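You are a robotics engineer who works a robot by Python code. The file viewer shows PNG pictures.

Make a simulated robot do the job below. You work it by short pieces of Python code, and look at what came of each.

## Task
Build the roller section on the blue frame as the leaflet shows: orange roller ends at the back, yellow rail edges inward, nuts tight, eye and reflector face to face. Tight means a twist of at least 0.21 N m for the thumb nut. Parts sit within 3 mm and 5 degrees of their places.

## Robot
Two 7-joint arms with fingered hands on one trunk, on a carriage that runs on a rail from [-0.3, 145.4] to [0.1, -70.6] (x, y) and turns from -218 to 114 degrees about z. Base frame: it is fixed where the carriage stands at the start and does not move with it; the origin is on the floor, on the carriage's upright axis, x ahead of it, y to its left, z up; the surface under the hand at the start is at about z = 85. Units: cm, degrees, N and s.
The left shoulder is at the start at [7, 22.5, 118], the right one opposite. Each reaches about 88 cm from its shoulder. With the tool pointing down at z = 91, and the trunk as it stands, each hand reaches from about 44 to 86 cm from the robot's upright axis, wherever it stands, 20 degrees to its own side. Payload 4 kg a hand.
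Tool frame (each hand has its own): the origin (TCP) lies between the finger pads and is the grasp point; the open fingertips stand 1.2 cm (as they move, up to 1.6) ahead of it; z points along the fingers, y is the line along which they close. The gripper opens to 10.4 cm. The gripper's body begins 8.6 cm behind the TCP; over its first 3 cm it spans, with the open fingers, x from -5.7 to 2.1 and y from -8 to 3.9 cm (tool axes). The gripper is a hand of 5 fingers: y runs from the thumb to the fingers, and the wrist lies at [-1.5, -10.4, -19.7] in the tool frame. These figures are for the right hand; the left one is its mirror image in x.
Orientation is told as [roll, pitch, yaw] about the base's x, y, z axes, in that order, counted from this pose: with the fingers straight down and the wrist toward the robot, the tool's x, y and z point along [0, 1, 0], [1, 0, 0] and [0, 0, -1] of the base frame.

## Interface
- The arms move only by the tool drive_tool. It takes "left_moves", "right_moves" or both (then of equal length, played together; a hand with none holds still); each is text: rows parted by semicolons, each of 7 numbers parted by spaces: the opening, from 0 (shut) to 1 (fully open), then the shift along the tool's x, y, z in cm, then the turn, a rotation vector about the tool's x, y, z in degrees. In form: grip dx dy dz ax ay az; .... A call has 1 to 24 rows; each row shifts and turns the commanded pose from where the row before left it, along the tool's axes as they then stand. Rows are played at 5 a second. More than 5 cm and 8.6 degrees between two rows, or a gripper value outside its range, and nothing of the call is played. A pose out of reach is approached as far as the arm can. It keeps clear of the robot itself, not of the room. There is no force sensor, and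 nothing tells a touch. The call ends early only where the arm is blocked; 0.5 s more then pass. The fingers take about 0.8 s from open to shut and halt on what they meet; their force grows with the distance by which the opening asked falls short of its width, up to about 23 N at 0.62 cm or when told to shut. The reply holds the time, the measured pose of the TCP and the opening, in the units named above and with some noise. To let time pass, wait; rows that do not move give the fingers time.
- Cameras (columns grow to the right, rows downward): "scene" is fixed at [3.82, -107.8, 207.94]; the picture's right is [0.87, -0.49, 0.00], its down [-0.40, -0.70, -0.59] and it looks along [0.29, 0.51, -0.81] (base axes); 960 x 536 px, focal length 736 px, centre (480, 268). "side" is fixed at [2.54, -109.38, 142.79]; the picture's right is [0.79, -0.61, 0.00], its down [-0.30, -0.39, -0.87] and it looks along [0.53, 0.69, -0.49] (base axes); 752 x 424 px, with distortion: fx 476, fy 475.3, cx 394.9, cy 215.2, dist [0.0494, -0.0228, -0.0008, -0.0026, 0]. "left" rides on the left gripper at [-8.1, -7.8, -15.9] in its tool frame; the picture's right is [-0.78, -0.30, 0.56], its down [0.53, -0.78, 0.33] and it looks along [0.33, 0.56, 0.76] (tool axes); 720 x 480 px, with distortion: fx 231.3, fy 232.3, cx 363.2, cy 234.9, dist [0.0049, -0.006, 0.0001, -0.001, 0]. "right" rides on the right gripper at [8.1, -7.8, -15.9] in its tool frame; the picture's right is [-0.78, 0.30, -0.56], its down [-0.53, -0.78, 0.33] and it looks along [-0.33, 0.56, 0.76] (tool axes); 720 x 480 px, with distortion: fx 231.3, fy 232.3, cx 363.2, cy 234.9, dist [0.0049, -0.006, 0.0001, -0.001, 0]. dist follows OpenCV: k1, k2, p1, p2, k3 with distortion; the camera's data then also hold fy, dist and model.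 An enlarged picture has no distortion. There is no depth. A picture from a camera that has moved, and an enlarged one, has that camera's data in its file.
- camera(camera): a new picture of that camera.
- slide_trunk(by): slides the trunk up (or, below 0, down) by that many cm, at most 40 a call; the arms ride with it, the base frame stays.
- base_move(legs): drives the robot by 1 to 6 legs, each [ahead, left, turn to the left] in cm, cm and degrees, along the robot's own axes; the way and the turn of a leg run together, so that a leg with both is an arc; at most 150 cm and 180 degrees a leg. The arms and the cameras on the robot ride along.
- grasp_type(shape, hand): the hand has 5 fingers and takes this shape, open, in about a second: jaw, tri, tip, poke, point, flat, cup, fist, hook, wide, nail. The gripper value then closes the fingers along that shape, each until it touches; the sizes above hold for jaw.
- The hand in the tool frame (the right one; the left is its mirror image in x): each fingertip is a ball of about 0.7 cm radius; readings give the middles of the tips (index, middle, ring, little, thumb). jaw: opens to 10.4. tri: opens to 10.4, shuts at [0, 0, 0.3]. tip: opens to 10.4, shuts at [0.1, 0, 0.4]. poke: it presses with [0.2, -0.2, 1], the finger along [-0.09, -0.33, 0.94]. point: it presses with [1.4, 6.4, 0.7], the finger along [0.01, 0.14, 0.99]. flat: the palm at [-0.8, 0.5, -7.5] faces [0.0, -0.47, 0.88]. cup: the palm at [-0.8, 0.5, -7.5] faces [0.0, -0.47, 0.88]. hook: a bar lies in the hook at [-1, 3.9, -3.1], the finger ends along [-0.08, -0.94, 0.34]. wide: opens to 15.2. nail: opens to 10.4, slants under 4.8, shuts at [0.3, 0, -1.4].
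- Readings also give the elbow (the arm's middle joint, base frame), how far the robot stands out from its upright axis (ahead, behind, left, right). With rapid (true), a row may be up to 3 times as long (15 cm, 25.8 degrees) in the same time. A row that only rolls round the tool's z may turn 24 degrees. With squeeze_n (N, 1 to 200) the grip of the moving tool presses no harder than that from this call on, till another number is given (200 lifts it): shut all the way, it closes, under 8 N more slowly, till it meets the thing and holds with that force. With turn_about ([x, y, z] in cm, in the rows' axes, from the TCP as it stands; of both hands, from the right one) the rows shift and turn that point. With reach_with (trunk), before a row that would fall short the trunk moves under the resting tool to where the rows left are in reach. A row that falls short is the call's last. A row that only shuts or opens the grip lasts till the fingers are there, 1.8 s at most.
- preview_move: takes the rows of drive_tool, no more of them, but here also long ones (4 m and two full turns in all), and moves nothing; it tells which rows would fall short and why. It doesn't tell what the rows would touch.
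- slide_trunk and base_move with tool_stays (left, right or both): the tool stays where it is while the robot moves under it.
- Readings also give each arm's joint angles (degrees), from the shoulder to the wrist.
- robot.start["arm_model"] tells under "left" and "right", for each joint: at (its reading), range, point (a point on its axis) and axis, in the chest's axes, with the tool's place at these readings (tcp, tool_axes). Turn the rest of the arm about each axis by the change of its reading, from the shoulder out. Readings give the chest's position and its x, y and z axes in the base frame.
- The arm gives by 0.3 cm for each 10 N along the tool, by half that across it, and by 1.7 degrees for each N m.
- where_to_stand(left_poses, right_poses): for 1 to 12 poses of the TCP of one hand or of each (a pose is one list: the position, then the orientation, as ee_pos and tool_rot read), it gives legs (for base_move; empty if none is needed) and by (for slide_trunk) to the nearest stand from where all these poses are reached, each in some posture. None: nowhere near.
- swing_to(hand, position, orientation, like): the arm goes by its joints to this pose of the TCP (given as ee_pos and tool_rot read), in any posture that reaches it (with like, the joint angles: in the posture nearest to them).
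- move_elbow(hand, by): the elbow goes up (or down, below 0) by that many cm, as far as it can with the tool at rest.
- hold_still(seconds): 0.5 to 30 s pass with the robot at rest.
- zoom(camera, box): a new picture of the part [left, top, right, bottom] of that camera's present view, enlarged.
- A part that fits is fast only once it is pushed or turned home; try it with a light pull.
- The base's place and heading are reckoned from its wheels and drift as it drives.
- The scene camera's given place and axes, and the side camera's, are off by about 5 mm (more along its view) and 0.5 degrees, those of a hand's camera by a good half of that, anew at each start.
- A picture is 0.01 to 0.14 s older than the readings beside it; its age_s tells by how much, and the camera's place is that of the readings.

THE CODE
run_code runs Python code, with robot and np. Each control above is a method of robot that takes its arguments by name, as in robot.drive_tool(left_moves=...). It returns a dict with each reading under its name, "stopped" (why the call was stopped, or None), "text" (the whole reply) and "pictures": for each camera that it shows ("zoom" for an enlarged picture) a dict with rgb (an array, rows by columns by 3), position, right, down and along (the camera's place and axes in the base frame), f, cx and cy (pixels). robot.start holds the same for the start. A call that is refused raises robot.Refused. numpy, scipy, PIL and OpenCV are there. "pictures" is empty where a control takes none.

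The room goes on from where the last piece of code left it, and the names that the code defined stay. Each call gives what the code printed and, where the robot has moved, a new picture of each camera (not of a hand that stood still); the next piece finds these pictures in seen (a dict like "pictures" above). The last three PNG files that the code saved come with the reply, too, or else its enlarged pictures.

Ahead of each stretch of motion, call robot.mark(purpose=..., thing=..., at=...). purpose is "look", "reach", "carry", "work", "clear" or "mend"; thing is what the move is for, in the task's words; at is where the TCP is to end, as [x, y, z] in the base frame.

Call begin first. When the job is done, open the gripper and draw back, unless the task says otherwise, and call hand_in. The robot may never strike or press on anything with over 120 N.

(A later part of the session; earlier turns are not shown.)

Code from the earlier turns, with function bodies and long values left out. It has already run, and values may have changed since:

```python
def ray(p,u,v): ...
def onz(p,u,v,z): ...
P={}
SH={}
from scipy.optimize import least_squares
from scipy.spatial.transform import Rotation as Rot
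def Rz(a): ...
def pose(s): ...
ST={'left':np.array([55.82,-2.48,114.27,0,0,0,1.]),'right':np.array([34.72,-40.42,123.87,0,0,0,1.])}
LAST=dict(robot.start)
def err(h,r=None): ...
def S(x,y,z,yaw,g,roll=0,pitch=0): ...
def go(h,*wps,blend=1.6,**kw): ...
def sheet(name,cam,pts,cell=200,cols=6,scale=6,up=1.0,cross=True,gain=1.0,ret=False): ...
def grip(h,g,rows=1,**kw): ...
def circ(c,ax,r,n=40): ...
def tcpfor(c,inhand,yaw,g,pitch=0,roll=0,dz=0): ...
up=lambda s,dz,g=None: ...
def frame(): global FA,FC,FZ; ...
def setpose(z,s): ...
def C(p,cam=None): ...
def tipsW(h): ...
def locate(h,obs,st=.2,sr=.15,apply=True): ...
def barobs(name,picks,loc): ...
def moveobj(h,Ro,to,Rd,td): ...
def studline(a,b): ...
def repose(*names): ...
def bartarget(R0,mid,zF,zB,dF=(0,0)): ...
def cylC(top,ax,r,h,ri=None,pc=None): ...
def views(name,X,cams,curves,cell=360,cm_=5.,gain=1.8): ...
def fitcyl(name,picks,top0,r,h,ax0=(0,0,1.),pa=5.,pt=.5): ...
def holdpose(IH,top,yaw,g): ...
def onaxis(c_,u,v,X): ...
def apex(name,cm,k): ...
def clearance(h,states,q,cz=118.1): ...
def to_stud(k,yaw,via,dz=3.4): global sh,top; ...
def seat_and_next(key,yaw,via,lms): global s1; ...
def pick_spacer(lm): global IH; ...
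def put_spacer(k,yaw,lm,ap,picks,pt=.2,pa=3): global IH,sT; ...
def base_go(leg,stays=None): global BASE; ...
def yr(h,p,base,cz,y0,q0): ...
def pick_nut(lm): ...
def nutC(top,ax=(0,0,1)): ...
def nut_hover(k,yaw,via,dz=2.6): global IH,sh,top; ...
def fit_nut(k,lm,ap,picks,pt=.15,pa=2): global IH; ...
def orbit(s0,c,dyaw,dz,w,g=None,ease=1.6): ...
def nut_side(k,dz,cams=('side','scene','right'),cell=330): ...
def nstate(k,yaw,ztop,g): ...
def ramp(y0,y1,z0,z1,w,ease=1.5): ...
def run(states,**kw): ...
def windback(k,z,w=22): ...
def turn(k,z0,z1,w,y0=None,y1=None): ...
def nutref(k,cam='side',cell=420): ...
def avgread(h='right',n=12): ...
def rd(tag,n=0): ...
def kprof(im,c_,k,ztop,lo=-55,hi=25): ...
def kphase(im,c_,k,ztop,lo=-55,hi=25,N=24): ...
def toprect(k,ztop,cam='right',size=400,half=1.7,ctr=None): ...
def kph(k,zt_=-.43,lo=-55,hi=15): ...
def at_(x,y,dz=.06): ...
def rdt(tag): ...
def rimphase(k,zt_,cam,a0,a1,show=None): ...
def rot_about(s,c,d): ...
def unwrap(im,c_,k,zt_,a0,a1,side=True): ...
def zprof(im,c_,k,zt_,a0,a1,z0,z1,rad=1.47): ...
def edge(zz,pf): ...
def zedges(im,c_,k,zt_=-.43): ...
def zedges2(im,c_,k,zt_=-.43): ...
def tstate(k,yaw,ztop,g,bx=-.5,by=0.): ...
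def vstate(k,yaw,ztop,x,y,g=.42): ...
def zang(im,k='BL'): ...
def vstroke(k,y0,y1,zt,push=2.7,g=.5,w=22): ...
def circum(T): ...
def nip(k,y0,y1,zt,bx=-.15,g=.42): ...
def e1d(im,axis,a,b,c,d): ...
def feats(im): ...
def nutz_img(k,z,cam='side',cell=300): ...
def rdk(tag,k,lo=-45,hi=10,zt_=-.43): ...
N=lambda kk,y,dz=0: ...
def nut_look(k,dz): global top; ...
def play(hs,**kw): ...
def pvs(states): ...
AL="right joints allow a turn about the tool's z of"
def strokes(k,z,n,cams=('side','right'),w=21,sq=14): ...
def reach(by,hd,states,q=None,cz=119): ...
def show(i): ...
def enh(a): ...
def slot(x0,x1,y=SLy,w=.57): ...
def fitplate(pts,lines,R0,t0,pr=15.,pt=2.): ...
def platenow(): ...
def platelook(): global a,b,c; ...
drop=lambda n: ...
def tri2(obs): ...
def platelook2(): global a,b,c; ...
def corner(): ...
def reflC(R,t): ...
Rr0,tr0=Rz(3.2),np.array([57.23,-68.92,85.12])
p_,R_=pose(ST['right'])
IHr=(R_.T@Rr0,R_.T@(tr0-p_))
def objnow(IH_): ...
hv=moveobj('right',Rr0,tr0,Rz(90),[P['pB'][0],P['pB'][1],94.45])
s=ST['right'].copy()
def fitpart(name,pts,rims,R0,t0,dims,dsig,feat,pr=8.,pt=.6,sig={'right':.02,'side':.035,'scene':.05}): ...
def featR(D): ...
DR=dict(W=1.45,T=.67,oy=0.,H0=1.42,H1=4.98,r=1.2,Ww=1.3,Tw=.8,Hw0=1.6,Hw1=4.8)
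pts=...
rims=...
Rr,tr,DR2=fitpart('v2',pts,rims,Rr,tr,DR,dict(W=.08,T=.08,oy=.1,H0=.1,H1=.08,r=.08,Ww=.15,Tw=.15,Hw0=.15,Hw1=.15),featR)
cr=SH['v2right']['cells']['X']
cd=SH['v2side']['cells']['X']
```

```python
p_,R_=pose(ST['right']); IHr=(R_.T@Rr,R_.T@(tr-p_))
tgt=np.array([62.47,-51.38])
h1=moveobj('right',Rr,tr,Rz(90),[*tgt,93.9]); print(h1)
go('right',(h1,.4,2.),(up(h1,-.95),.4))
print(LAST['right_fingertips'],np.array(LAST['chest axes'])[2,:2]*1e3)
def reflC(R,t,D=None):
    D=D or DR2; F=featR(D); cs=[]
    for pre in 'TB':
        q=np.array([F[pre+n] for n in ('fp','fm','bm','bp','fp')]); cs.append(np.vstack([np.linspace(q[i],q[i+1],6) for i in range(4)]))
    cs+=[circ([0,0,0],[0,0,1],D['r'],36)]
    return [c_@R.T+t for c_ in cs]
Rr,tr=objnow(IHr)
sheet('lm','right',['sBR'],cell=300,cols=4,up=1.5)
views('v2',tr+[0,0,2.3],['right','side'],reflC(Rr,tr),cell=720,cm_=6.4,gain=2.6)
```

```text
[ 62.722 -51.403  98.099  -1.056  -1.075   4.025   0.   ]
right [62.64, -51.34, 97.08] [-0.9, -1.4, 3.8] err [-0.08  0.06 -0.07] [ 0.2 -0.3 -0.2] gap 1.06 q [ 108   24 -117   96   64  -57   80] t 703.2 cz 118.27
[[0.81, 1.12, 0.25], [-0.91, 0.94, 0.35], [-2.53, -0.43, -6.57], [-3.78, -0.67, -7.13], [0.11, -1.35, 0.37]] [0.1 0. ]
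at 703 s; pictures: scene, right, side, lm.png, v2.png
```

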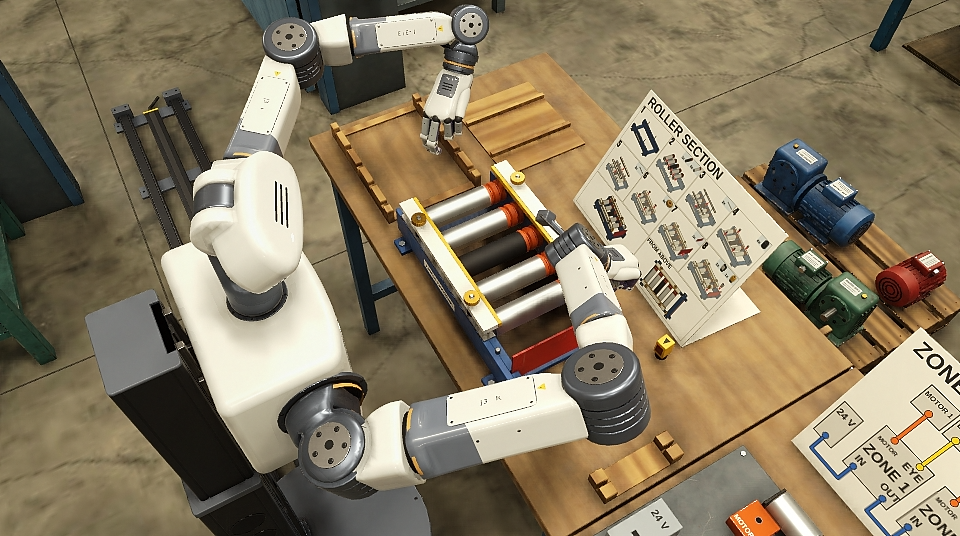

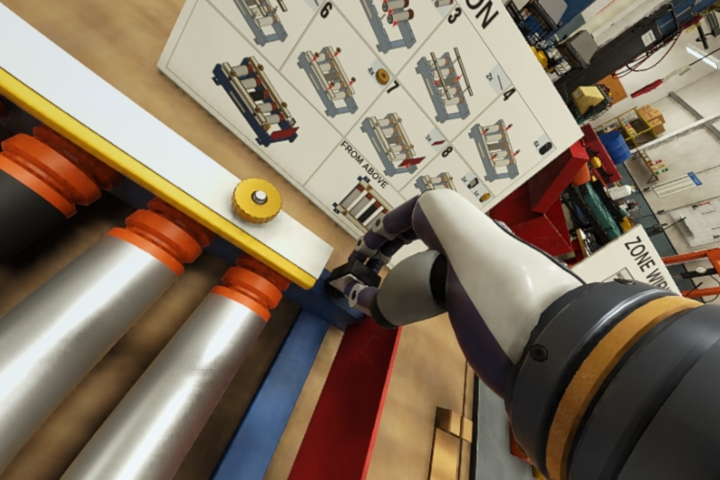

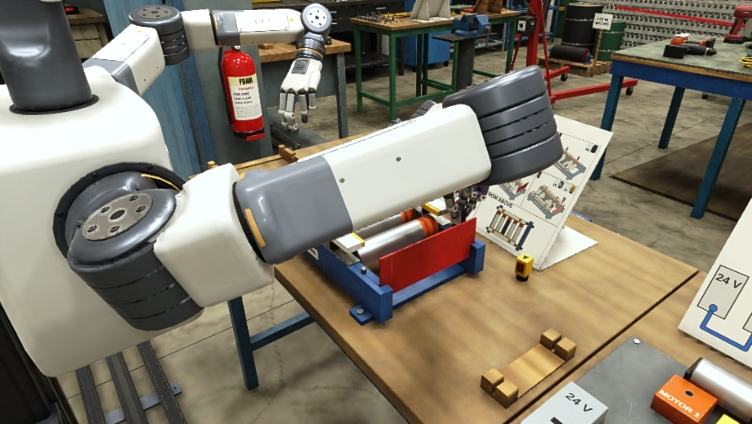

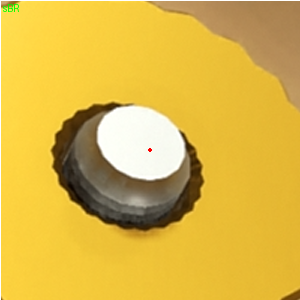

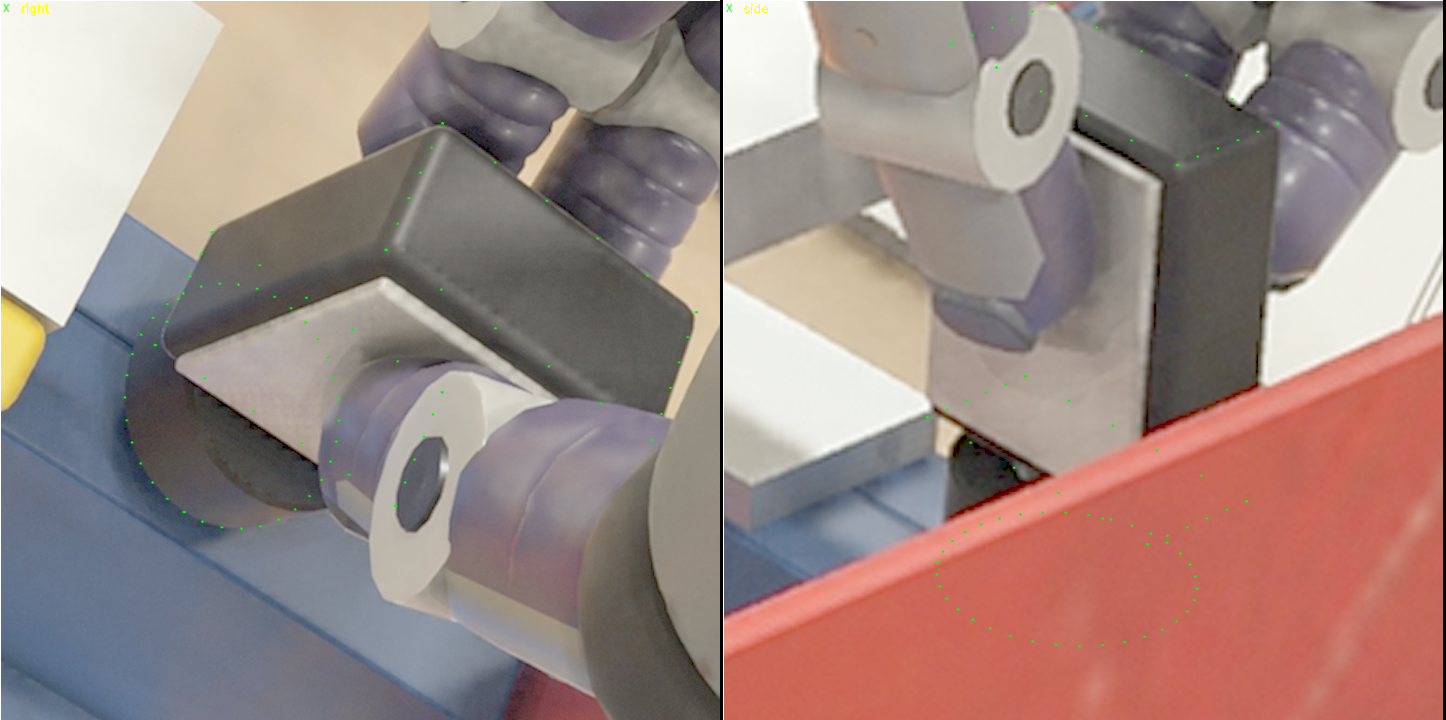

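```python
robot.mark(purpose='work',thing='reflector',at=[62.7,-51.4,96.7])
s=ST['right'].copy()
go('right',(up(s,-.9),.35))
print(LAST['right_fingertips'],np.array(LAST['chest axes'])[2,:2]*1e3)
cmd=ST['right'].copy(); ST['right'][2]+=max(0,err('right')[0][2])
Rr,tr=objnow(IHr); print(tr)
sheet('lm','right',['sBR'],cell=300,cols=4,up=1.5)
views('v2',tr+[0,0,2.3],['right','side'],reflC(Rr,tr),cell=720,cm_=6.4,gain=2.6)
```

```text
right [62.69, -51.34, 96.72] [-0.6, -1.6, 3.8] err [-0.03  0.06  0.47] [ 0.5 -0.5 -0.2] gap 1.2 q [ 108   24 -117   96   63  -57   81] t 704.5 cz 118.2
[[0.81, 1.12, 0.25], [-0.88, 1.02, 0.24], [-2.53, -0.43, -6.57], [-3.78, -0.67, -7.13], [0.06, -1.42, 0.19]] [-0.9  0.2]
[ 62.47  -51.38   92.521]
at 704 s; pictures: scene, right, side, lm.png, v2.png
```

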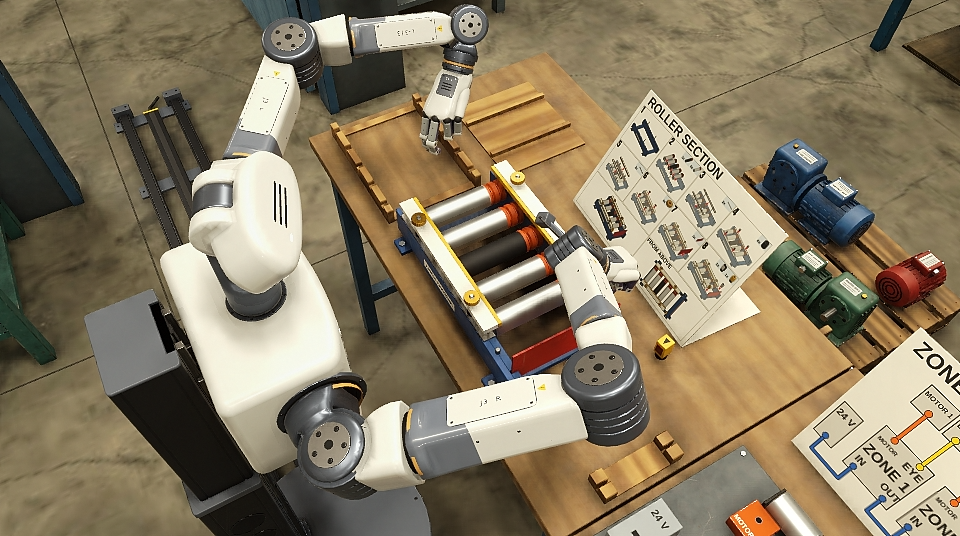

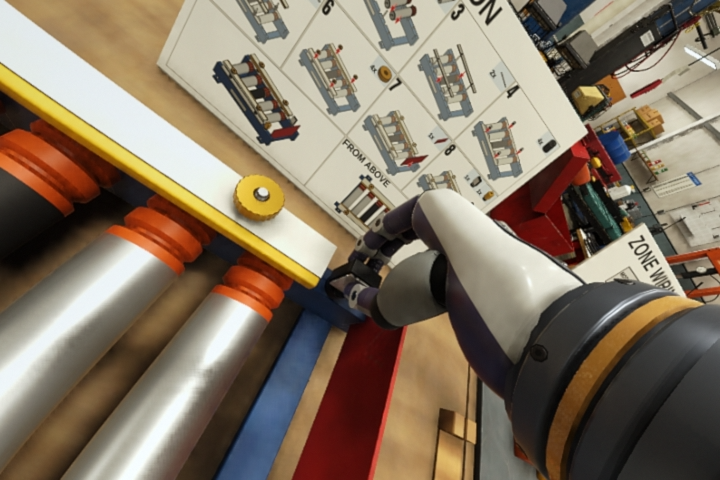

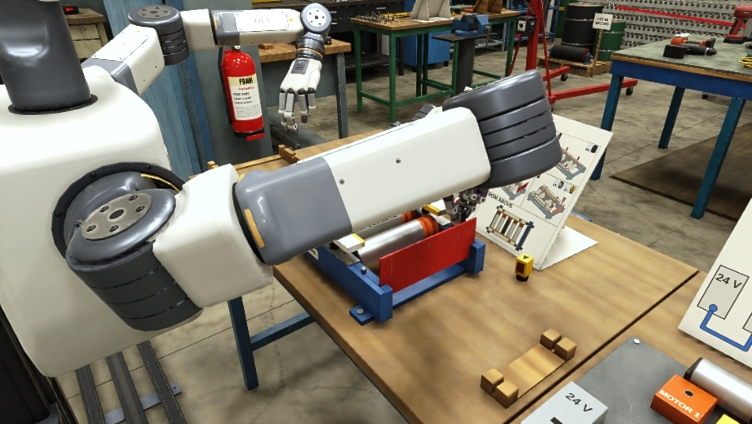

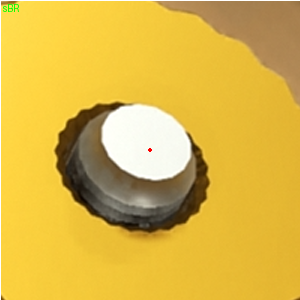

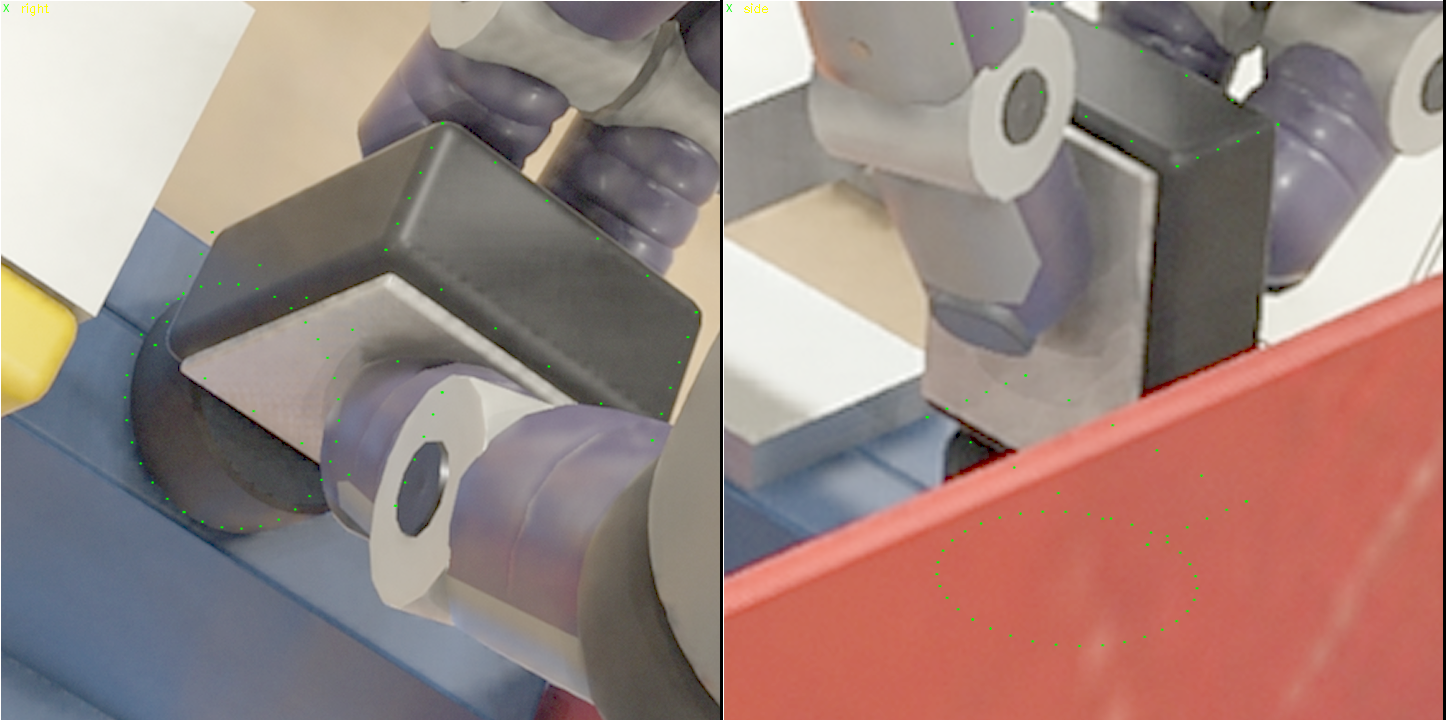

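```python
x=locate('right',[('lm',{'sBR':(148,141)})],st=.15,sr=.12)
setpose(SH['v2right']['cells']['X'],ST['right'])
pts=[('right','Tbp',446,118),('right','Tfp',391,245),('right','Tbm',705,310),('right','Bbp',217,231),('right','Bfp',164,344),('right','wTp',391,276),('right','wBp',181,367),
     ('side','Tfm',1175,161),('side','Tbm',1278,118),('side','wTm',1151,177),('side','wBp',922,395)]
rims=[('right','b',131,420),('right','b',151,485),('right','b',200,525),('right','b',240,533),('right','b',145,340)]
Rr,tr,_=fitpart('v2',pts,rims,Rr,tr,DR2,{},featR)
```

```text
locate right [-0.03 -0.05 -0.03 -0.   -0.    0.  ] res [0. 0.]
t [ 62.37 -51.44  92.61] axis [0.014 0.005 1.   ] azx 89.41 sd [0.02 0.02 0.03 0.23 0.25 0.48] {'W': np.float64(1.42), 'T': np.float64(0.62), 'oy': np.float64(-0.13), 'H0': np.float64(1.22), 'H1': np.float64(5.09), 'r': np.float64(1.18), 'Ww': np.float64(1.28), 'Tw': np.float64(0.67), 'Hw0': np.float64(1.5), 'Hw1': np.float64(4.94)} res [ 0.01 -0.03 -0.   -0.02  0.    0.01  0.03  0.01  0.    0.04  0.    0.02 -0.02  0.01  0.01 -0.02  0.    0.01 -0.02 -0.03  0.03  0.03 -0.01  0.03  0.01 -0.01
 -0.01]
at 704 s; pictures: none, as the robot has not moved
```

```python
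robot.mark(purpose='clear',thing='reflector',at=[62.7,-51.4,100.6])
ST['right']=cmd.copy(); s=cmd.copy()
run([up(s,.45,0),up(s,.5,.32)],rep=False)
go('right',(up(ST['right'],3.9),2.),rep=False)
robot.mark(purpose='reach',thing='eye',at=[69.06,-63.63,89.5])
go('right',S(67.5,-59.5,100.3,6,.42),S(69.06,-63.63,96,6.6,.42),S(69.06,-63.63,92.3,6.6,.42))
sheet('lm','right',['sBR','pF','eye','sBL','sFR'],cell=300,cols=4,up=1.5)
views('v1',[69.06,-63.63,88.3],['right','scene','side'],[],cell=480,cm_=7,gain=1.3)
views('v2',[62.44,-51.38,95.2],['right','scene','side'],reflC(Rz(90),np.array([62.42,-51.39,92.55])),cell=480,cm_=7.5,gain=2.2)
```

```text
right [69.03, -63.75, 92.37] [0.0, 0.0, 6.2] err [-0.03 -0.12  0.07] [ 0.   0.  -0.4] gap 4.43 q [ 101   35 -119   83   70  -43   56] t 709.1 cz 118.23
at 709 s; pictures: scene, right, side, lm.png, v1.png, v2.png
```

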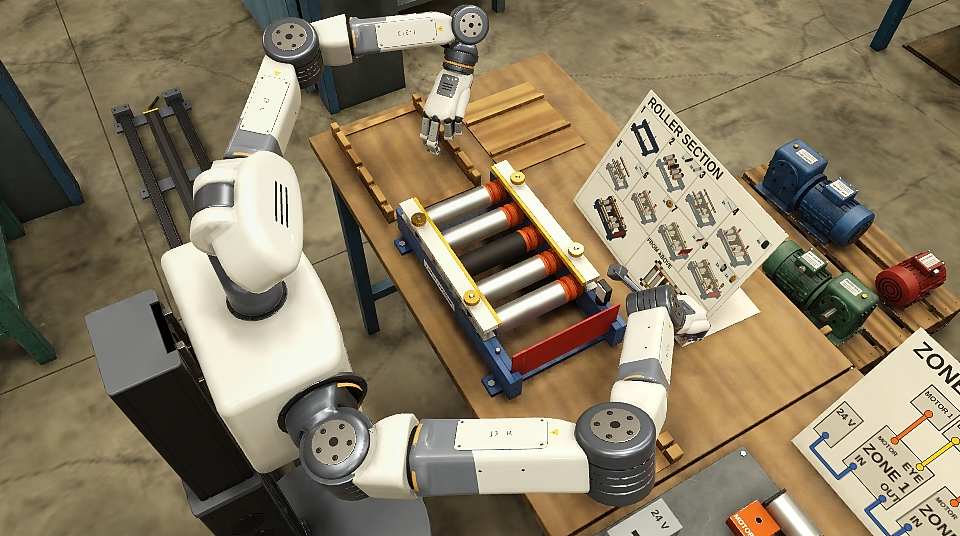

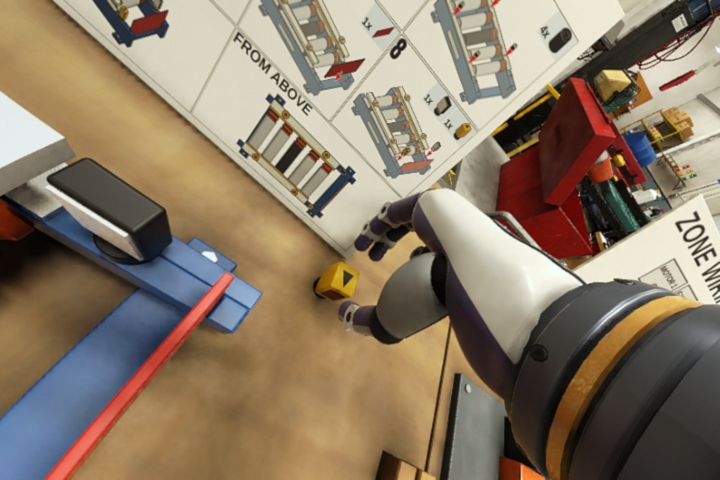

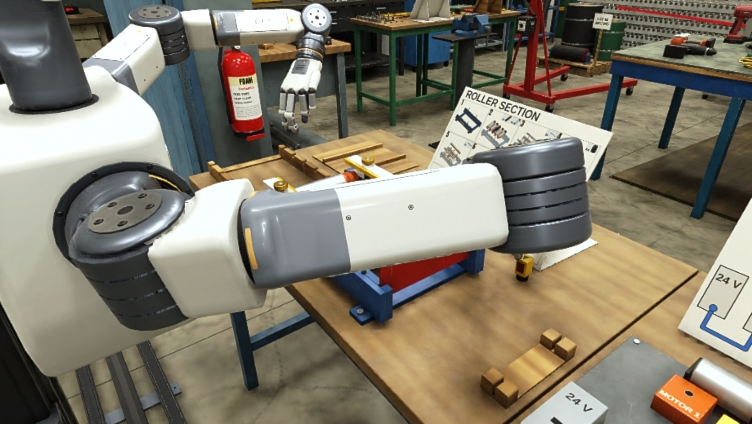

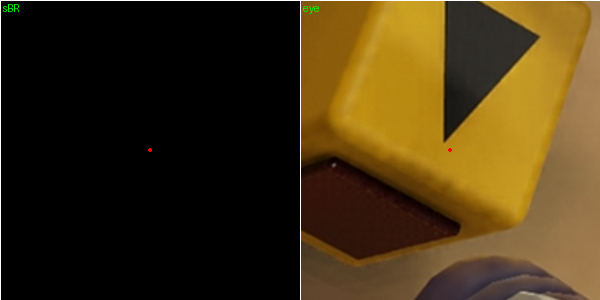

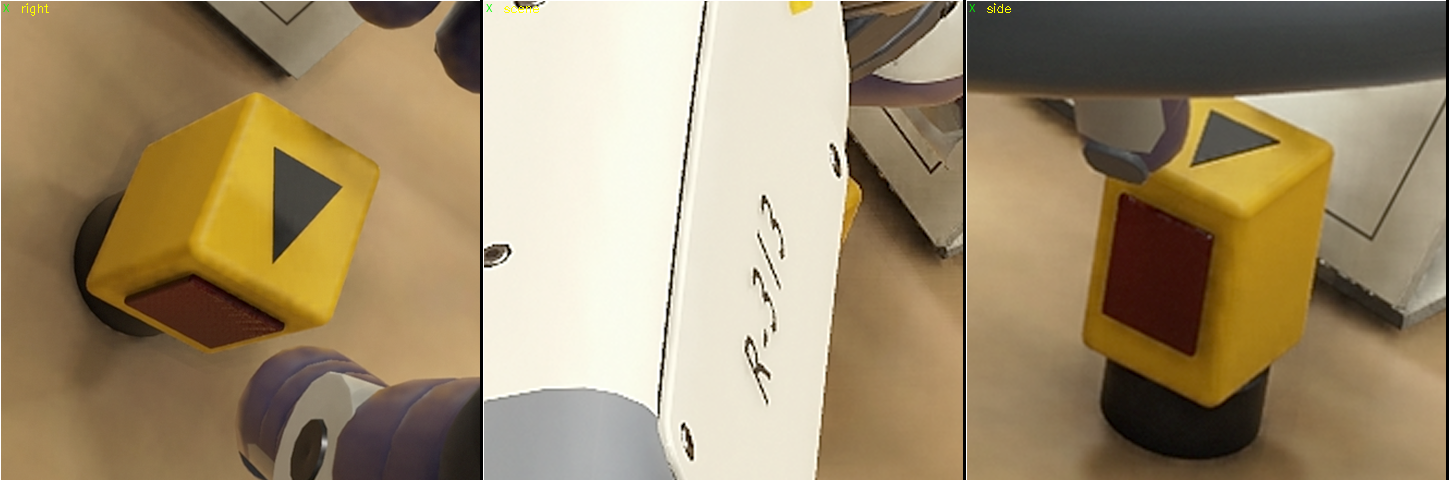

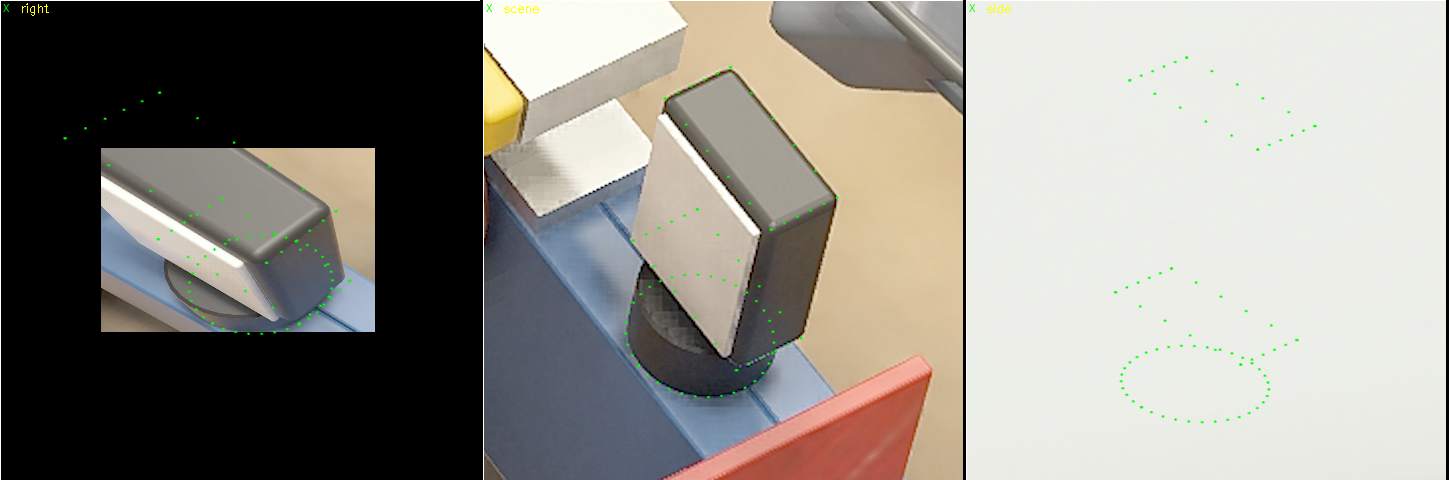

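```python
def featE(D):
    F={}
    for a_,sx in (('f',1),('b',-1)):
        for b_,sy in (('p',1),('m',-1)):
            F['T'+a_+b_]=np.array([sx*D['L']+D['ox'],sy*D['W'],D['H1']]); F['B'+a_+b_]=np.array([sx*D['L']+D['ox'],sy*D['W'],D['H0']])
    F['tip']=np.array([D['a1'],0,D['Ha']]); F['ap']=np.array([D['a0'],D['aw'],D['Ha']]); F['am']=np.array([D['a0'],-D['aw'],D['Ha']]); return F
DE=dict(L=1.25,W=1.15,ox=0.,H0=1.25,H1=4.93,Ha=4.95,r=1.18,a1=.85,a0=-.6,aw=.6)
pts=[('right','Tfm',188,248),('right','Tbm',257,89),('right','Tbp',383,166),('right','Tfp',330,325),('right','Bfm',83,289),('right','Bbm',145,145),('right','Bfp',208,356),
     ('right','tip',272,264),('right','am',274,146),('right','ap',343,187),
     ('side','Tfp',1247,216),('side','Tbp',1336,147),('side','Bfp',1214,411),('side','Bfm',1079,346),('side','Bbp',1304,337),('side','tip',1191,167),('side','am',1211,110),('side','ap',1280,141)]
rims=[('right','b',74,260),('right','b',86,305),('right','b',120,331),('right','b',145,335),('right','b',90,212),
      ('side','b',1101,410),('side','b',1130,445),('side','b',1180,458),('side','b',1235,451),('side','b',1259,425),('side','s',1104,380),('side','s',1265,390)]
Re,te,DE2=fitpart('v1',pts,rims,Rz(186.6),np.array([69.06,-63.63,85.12]),DE,dict(L=.1,W=.1,ox=.15,H0=.1,H1=.1,Ha=.1,r=.06,a1=.15,a0=.15,aw=.1),featE,pr=2)
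cr=SH['v1right']['cells']['X']
print(np.mean([onz(C(cr),u,v,90.05) for u,v in [(188,248),(257,89),(383,166),(330,325)]],0), onz(C(cr),272,264,90.07))
```

```text
t [ 69.25 -63.5   84.93] axis [ 0.001 -0.003  1.   ] azx -172.93 sd [0.02 0.01 0.03 0.2  0.39 0.37] {'L': np.float64(1.26), 'W': np.float64(1.17), 'ox': np.float64(0.0), 'H0': np.float64(1.3), 'H1': np.float64(4.9), 'Ha': np.float64(4.99), 'r': np.float64(1.19), 'a1': np.float64(0.92), 'a0': np.float64(-0.6), 'aw': np.float64(0.61)} res [ 0.02 -0.02 -0.02  0.02  0.01 -0.    0.    0.01 -0.01  0.01 -0.01 -0.02 -0.01 -0.02 -0.   -0.01  0.   -0.01 -0.01  0.   -0.04 -0.01  0.   -0.02 -0.04  0.02
 -0.03 -0.   -0.02  0.07 -0.03  0.01 -0.02  0.01  0.01  0.03 -0.    0.02 -0.   -0.01  0.01 -0.02  0.03 -0.02 -0.03  0.01 -0.04  0.  ]
[ 69.146 -63.431  90.05 ] [ 68.26 -63.56  90.07]
at 709 s; pictures: none, as the robot has not moved
```

```python
g0=tcpfor([69.17,-63.47,89.1],[0,-.12,0],7.1,.36); print(g0)
go('right',(g0,1.6))
grip('right',0,squeeze_n=11,tips=True)
def eyeC(R,t,D=None):
    D=D or DE2; F=featE(D); cs=[]
    for pre in 'TB':
        q=np.array([F[pre+n] for n in ('fp','fm','bm','bp','fp')]); cs.append(np.vstack([np.linspace(q[i],q[i+1],6) for i in range(4)]))
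    cs+=[circ([0,0,0],[0,0,1],D['r'],36),np.array([F['tip'],F['ap'],F['am']])]
    return [c_@R.T+t for c_ in cs]
Re0,te0=Rz(187.1),np.array([69.2,-63.47,85.03])
views('v1',te0+[0,0,2.8],['right','side'],eyeC(Re0,te0),cell=480,cm_=7,gain=1.4)
```

```text
[ 69.289 -63.455  89.1     0.      0.      7.1     0.36 ]
right [69.24, -63.59, 89.16] [-0.1, 0.0, 6.7] err [-0.05 -0.13  0.06] [-0.1 -0.  -0.4] gap 3.85 q [  99   34 -121   82   68  -40   58] t 710.2 cz 117.81
right [69.22, -63.57, 89.16] [-0.1, 0.0, 6.8] err [-0.07 -0.11  0.06] [-0.1 -0.  -0.3] gap 2.11 q [  99   34 -121   82   68  -40   58] t 711.7 cz 117.81
   tips [[0.88, 1.57, 0.49], [-0.93, 1.59, 0.38], [-2.52, -0.73, -5.99], [-3.58, -0.82, -6.64], [0.03, -1.98, 0.32]]
at 712 s; pictures: scene, right, side, v1.png
```

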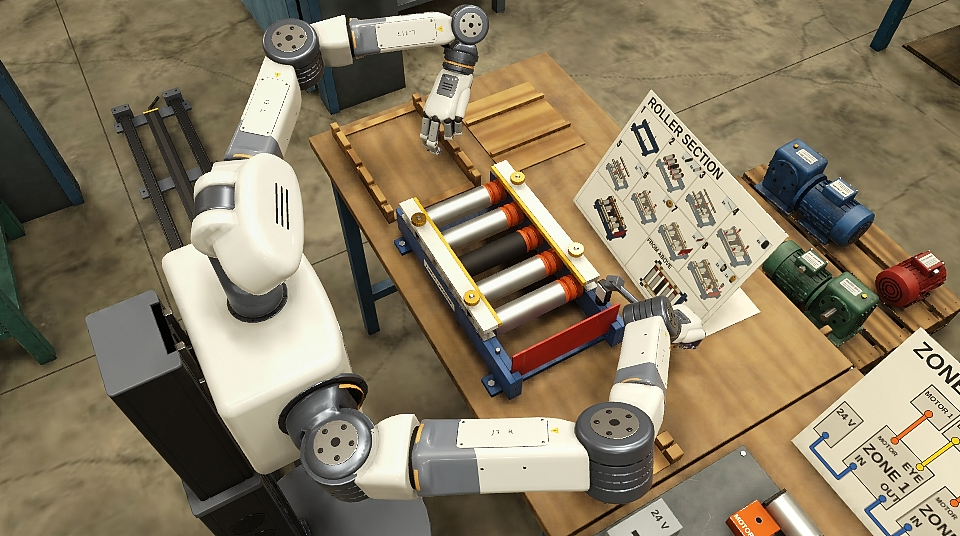

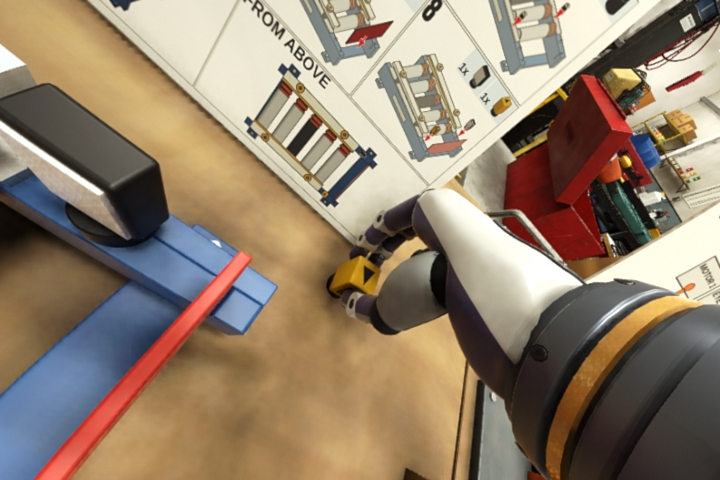

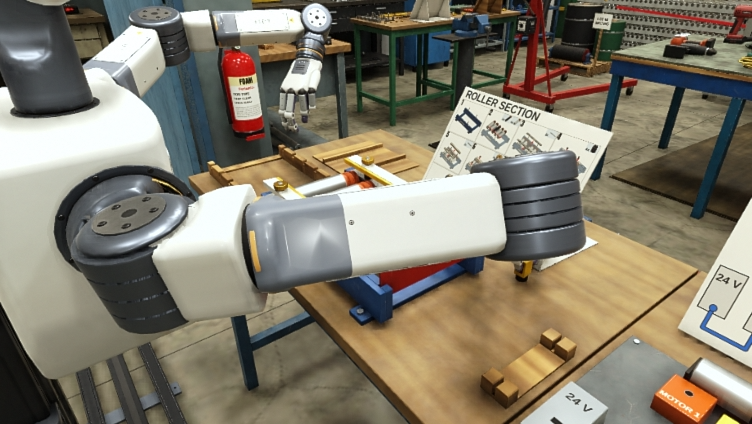

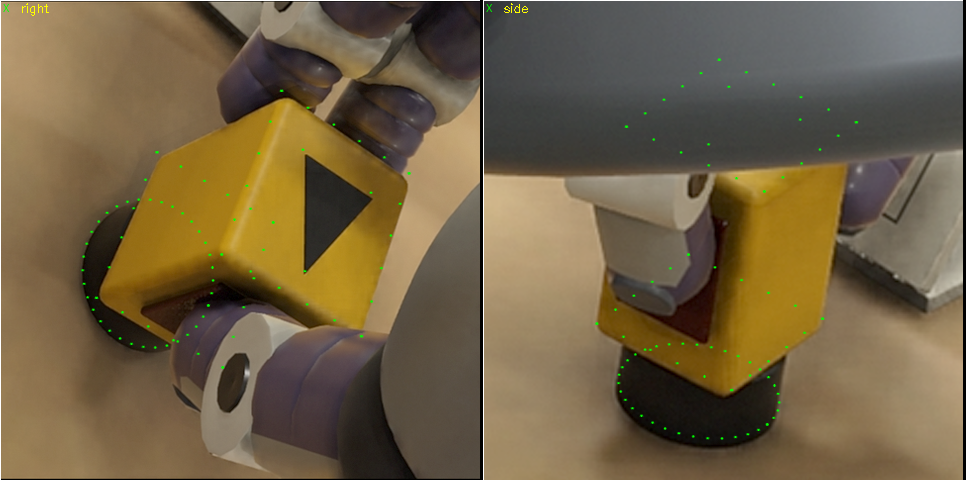

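```python
p_,R_=pose(ST['right']); IHe=(R_.T@Re0,R_.T@(te0-p_))
hv=moveobj('right',Re0,te0,Rz(0.),[P['pF'][0],P['pF'][1],94.6]); hv[5]%=360; print(hv)
robot.mark(purpose='carry',thing='eye',at=[float(hv[0]),float(hv[1]),96.6])
s=ST['right'].copy()
Wp=[(up(s,3),2.2),S(67,-64,99,25,0),S(56,-63,104,80,0),S(44,-56.5,104.2,145,0),S(hv[0],hv[1]-.4,103.6,176,0),(hv,2.6)]
clearance('right',[s]+[w_[0] if isinstance(w_,tuple) else w_ for w_ in Wp],np.array(LAST['right_joint angles']))
go('right',*Wp)
print(LAST['right_fingertips'],LAST[AL],LAST['right_elbow'])
sheet('lm','right',['sFR','sBR','pF','boltFR','sBL','sFL','boltFL'],cell=300,cols=4,up=1.5)
Re,te=objnow(IHe)
views('v1',te+[0,0,1.7],['right','scene','side'],[],cell=560,cm_=7.5,gain=1.8)
```

```text
[ 39.54  -51.408  98.67    0.      0.    180.      0.   ]
[ 69. -63.  92.   7.] 0.0 [ 100   36 -116   83   70  -44   54] elbow [ 36. -86. 122.] wrist [ 59. -66. 112.]
[ 67. -64.  99.  25.] 0.0 [ 100   43 -105   86   85  -48   22] elbow [ 33. -89. 122.] wrist [ 58. -69. 118.]
[ 56. -63. 104.  80.] 0.0 [ 89  51 -79  91 113 -72 -41] elbow [ 30. -93. 118.] wrist [ 56. -74. 124.]
[ 44. -56. 104. 145.] 0.0 [ 86  38 -75  97 126 -98 -80] elbow [ 35. -87. 117.] wrist [ 53. -61. 124.]
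[ 40. -52. 104. 176.] 0.0 [  91   26  -82   98  129 -104  -96] elbow [ 39. -80. 119.] wrist [ 50. -51. 124.]
[ 40. -51.  99. 180.] 0.0 [  88   25  -87   98  125 -102 -102] elbow [ 39. -80. 117.] wrist [ 50. -50. 118.]
right [39.56, -51.34, 98.72] [-0.1, -0.2, 179.6] err [0.02 0.07 0.05] [ 0.1  0.2 -0.4] gap 2.01 q [  93   25  -93   98  128  -98 -104] t 717.9 cz 118.01
[[0.88, 1.57, 0.49], [-0.93, 1.59, 0.38], [-2.45, -0.48, -6.44], [-3.72, -0.68, -6.96], [0.03, -1.98, 0.32]] [240.0, -90.0] [38.91, -79.92, 119.54]
at 718 s; pictures: scene, right, side, lm.png, v1.png
```

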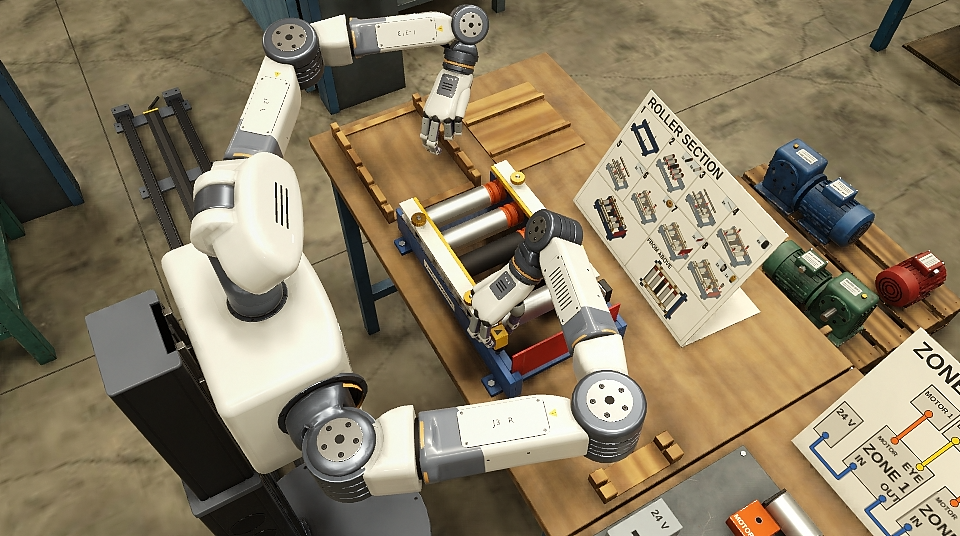

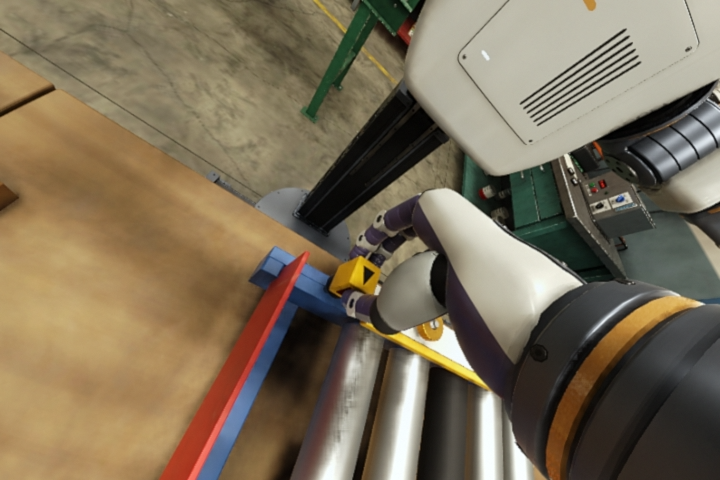

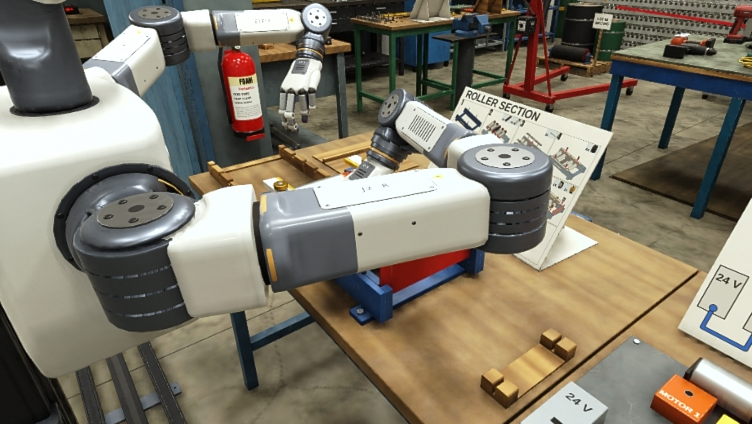

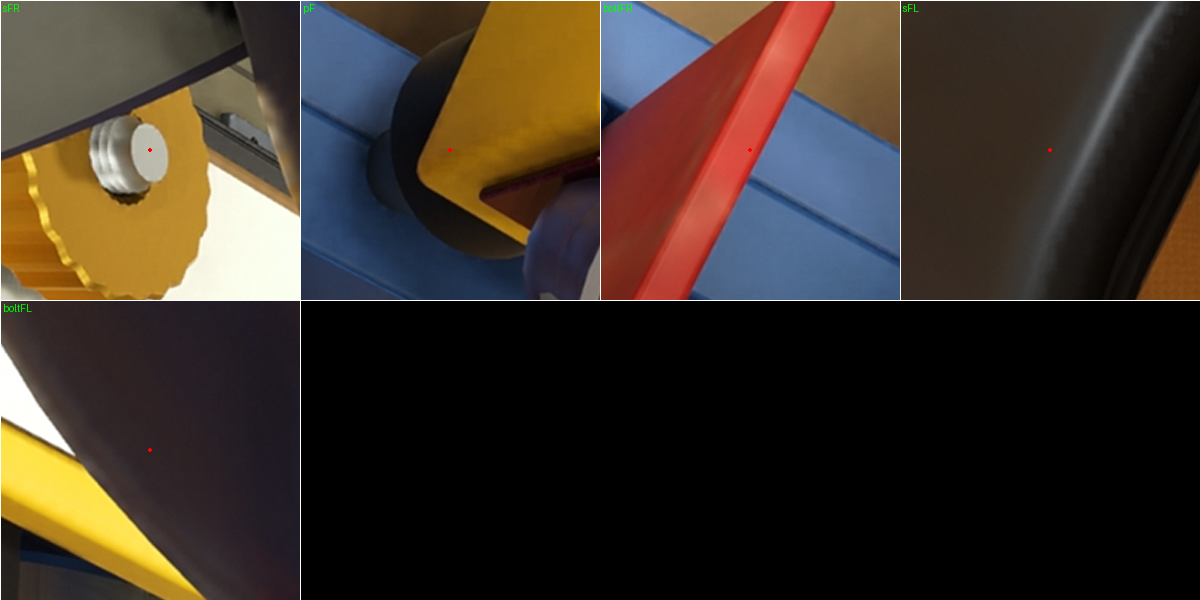

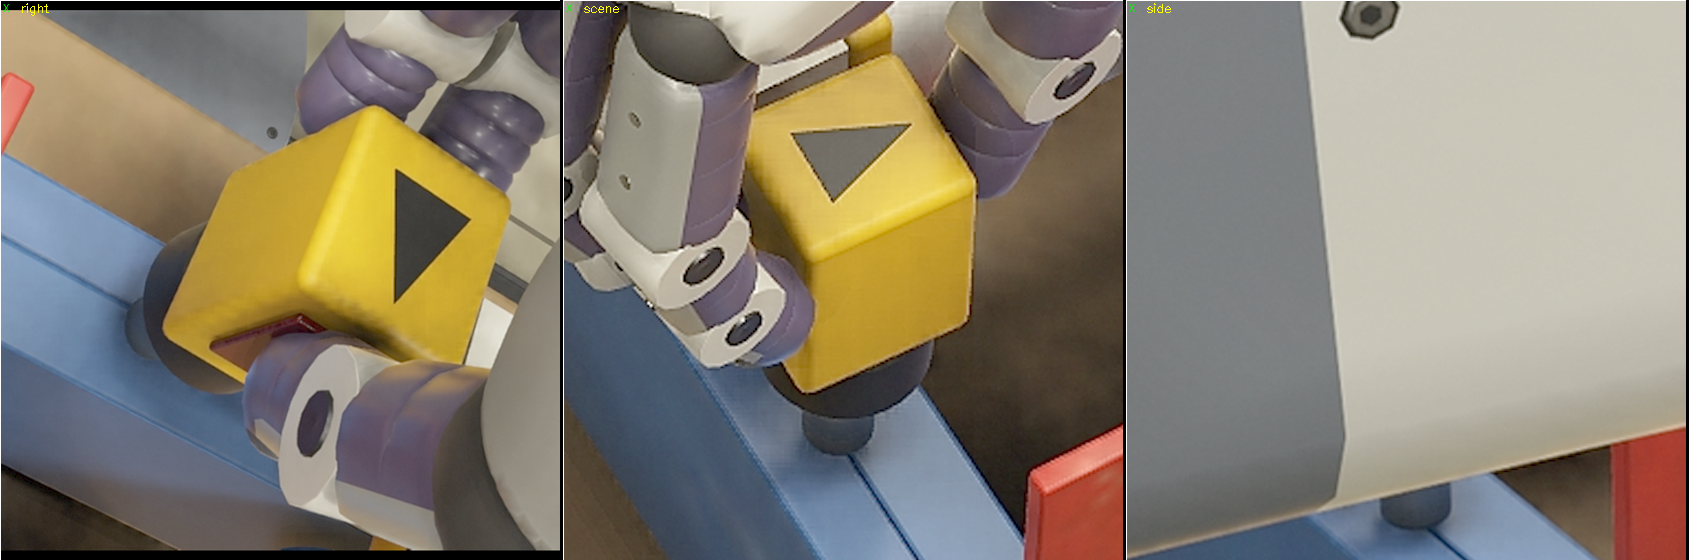

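```python
x=locate('right',[('lm',{'sFR':(149,153)})],st=.15,sr=.12)
setpose(SH['v1right']['cells']['X'],ST['right'])
pts=[('right','Tfm',300,282),('right','Tbm',374,102),('right','Tbp',515,197),('right','Bfm',161,330),('right','Bbm',232,173),('right','tip',394,304),('right','am',395,169),('right','ap',472,219),
     ('scene','Tfp',889,51),('scene','Tfm',979,180),('scene','Tbm',812,262),('scene','Bfm',972,325),('scene','Bbm',806,396),('scene','tip',912,123),('scene','ap',791,132),('scene','am',834,202)]
rims=[('right','b',143,295),('right','b',151,345),('right','b',175,378),('right','b',215,393),('right','b',160,250),('right','b',185,230),
      ('scene','b',775,385),('scene','b',810,412),('scene','b',850,418),('scene','b',900,402),('scene','b',928,372),('scene','s',934,345)]
Re,te,_=fitpart('v1',pts,rims,Re,te,DE2,{},featE,sig={'right':.02,'side':.035,'scene':.035})
def pinfoot(cm,picks,r=.45):
    X=np.array([onz(C(SH['v1'+cm]['cells']['X']),u,v,FZ+.03) for u,v in picks])[:,:2]
    s=least_squares(lambda c:np.linalg.norm(X-c,axis=1)-r,P['pF'][:2]); return s.x.round(2),s.fun.round(2)
print('pin right',pinfoot('right',[(125,325),(130,348),(148,359),(132,302)]),'scene',pinfoot('scene',[(802,428),(815,449),(838,456),(862,449),(874,430)]),'side',pinfoot('side',[(1381,510),(1392,524),(1415,529),(1440,522),(1450,510)]),P['pF'])
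```

```text
locate right [-0.03 -0.    0.01  0.    0.    0.  ] res [ 0. -0.]
t [ 39.71 -51.41  94.63] axis [-0.008  0.003  1.   ] azx -1.9 sd [0.01 0.01 0.02 0.2  0.2  0.4 ] {'L': np.float64(1.26), 'W': np.float64(1.17), 'ox': np.float64(0.0), 'H0': np.float64(1.3), 'H1': np.float64(4.9), 'Ha': np.float64(4.99), 'r': np.float64(1.19), 'a1': np.float64(0.92), 'a0': np.float64(-0.6), 'aw': np.float64(0.61)} res [-0.   -0.   -0.02  0.01  0.02  0.01  0.02  0.06 -0.04  0.01  0.    0.   -0.02 -0.01 -0.01  0.01  0.05 -0.06 -0.01  0.01 -0.05 -0.06 -0.01 -0.05 -0.01  0.01
  0.   -0.04 -0.03 -0.01 -0.02 -0.01 -0.01  0.    0.02 -0.    0.    0.01 -0.02  0.01 -0.   -0.01  0.01  0.01]
pin right (array([ 39.7 , -51.48]), array([-0.03,  0.01,  0.02,  0.04])) scene (array([ 39.59, -51.5 ]), array([ 0.05,  0.01, -0.01,  0.01,  0.04])) side (array([ 39.59, -51.48]), array([ 0.03,  0.  , -0.  ,  0.  ,  0.03])) [ 39.63  -51.404  93.571]
at 718 s; pictures: none, as the robot has not moved
```

```python
p_,R_=pose(ST['right']); IHe=(R_.T@Re,R_.T@(te-p_))
h1=moveobj('right',Re,te,Rz(0.),[39.65,-51.43,93.95]); print(h1)
go('right',(h1,.45,2.),(up(h1,-1.0),.4))
print(LAST['right_fingertips'],np.array(LAST['chest axes'])[2,:2]*1e3)
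Re,te=objnow(IHe)
views('v1',te+[0,0,2.2],['right','scene','side'],eyeC(Re,te),cell=560,cm_=7.5,gain=1.8)
```

```text
[ 39.483 -51.448  98.007  -0.166  -0.453 181.9     0.   ]
right [39.53, -51.46, 96.92] [-0.2, -0.1, -178.5] err [ 0.05 -0.01 -0.09] [ 0.  -0.4 -0.4] gap 2.08 q [  91   24  -93   98  126  -98 -106] t 719.5 cz 118.01
[[0.82, 1.5, 0.37], [-0.93, 1.59, 0.38], [-2.53, -0.5, -6.55], [-3.67, -0.56, -7.1], [0.03, -1.98, 0.32]] [0. 0.]
at 720 s; pictures: scene, right, side, v1.png
```

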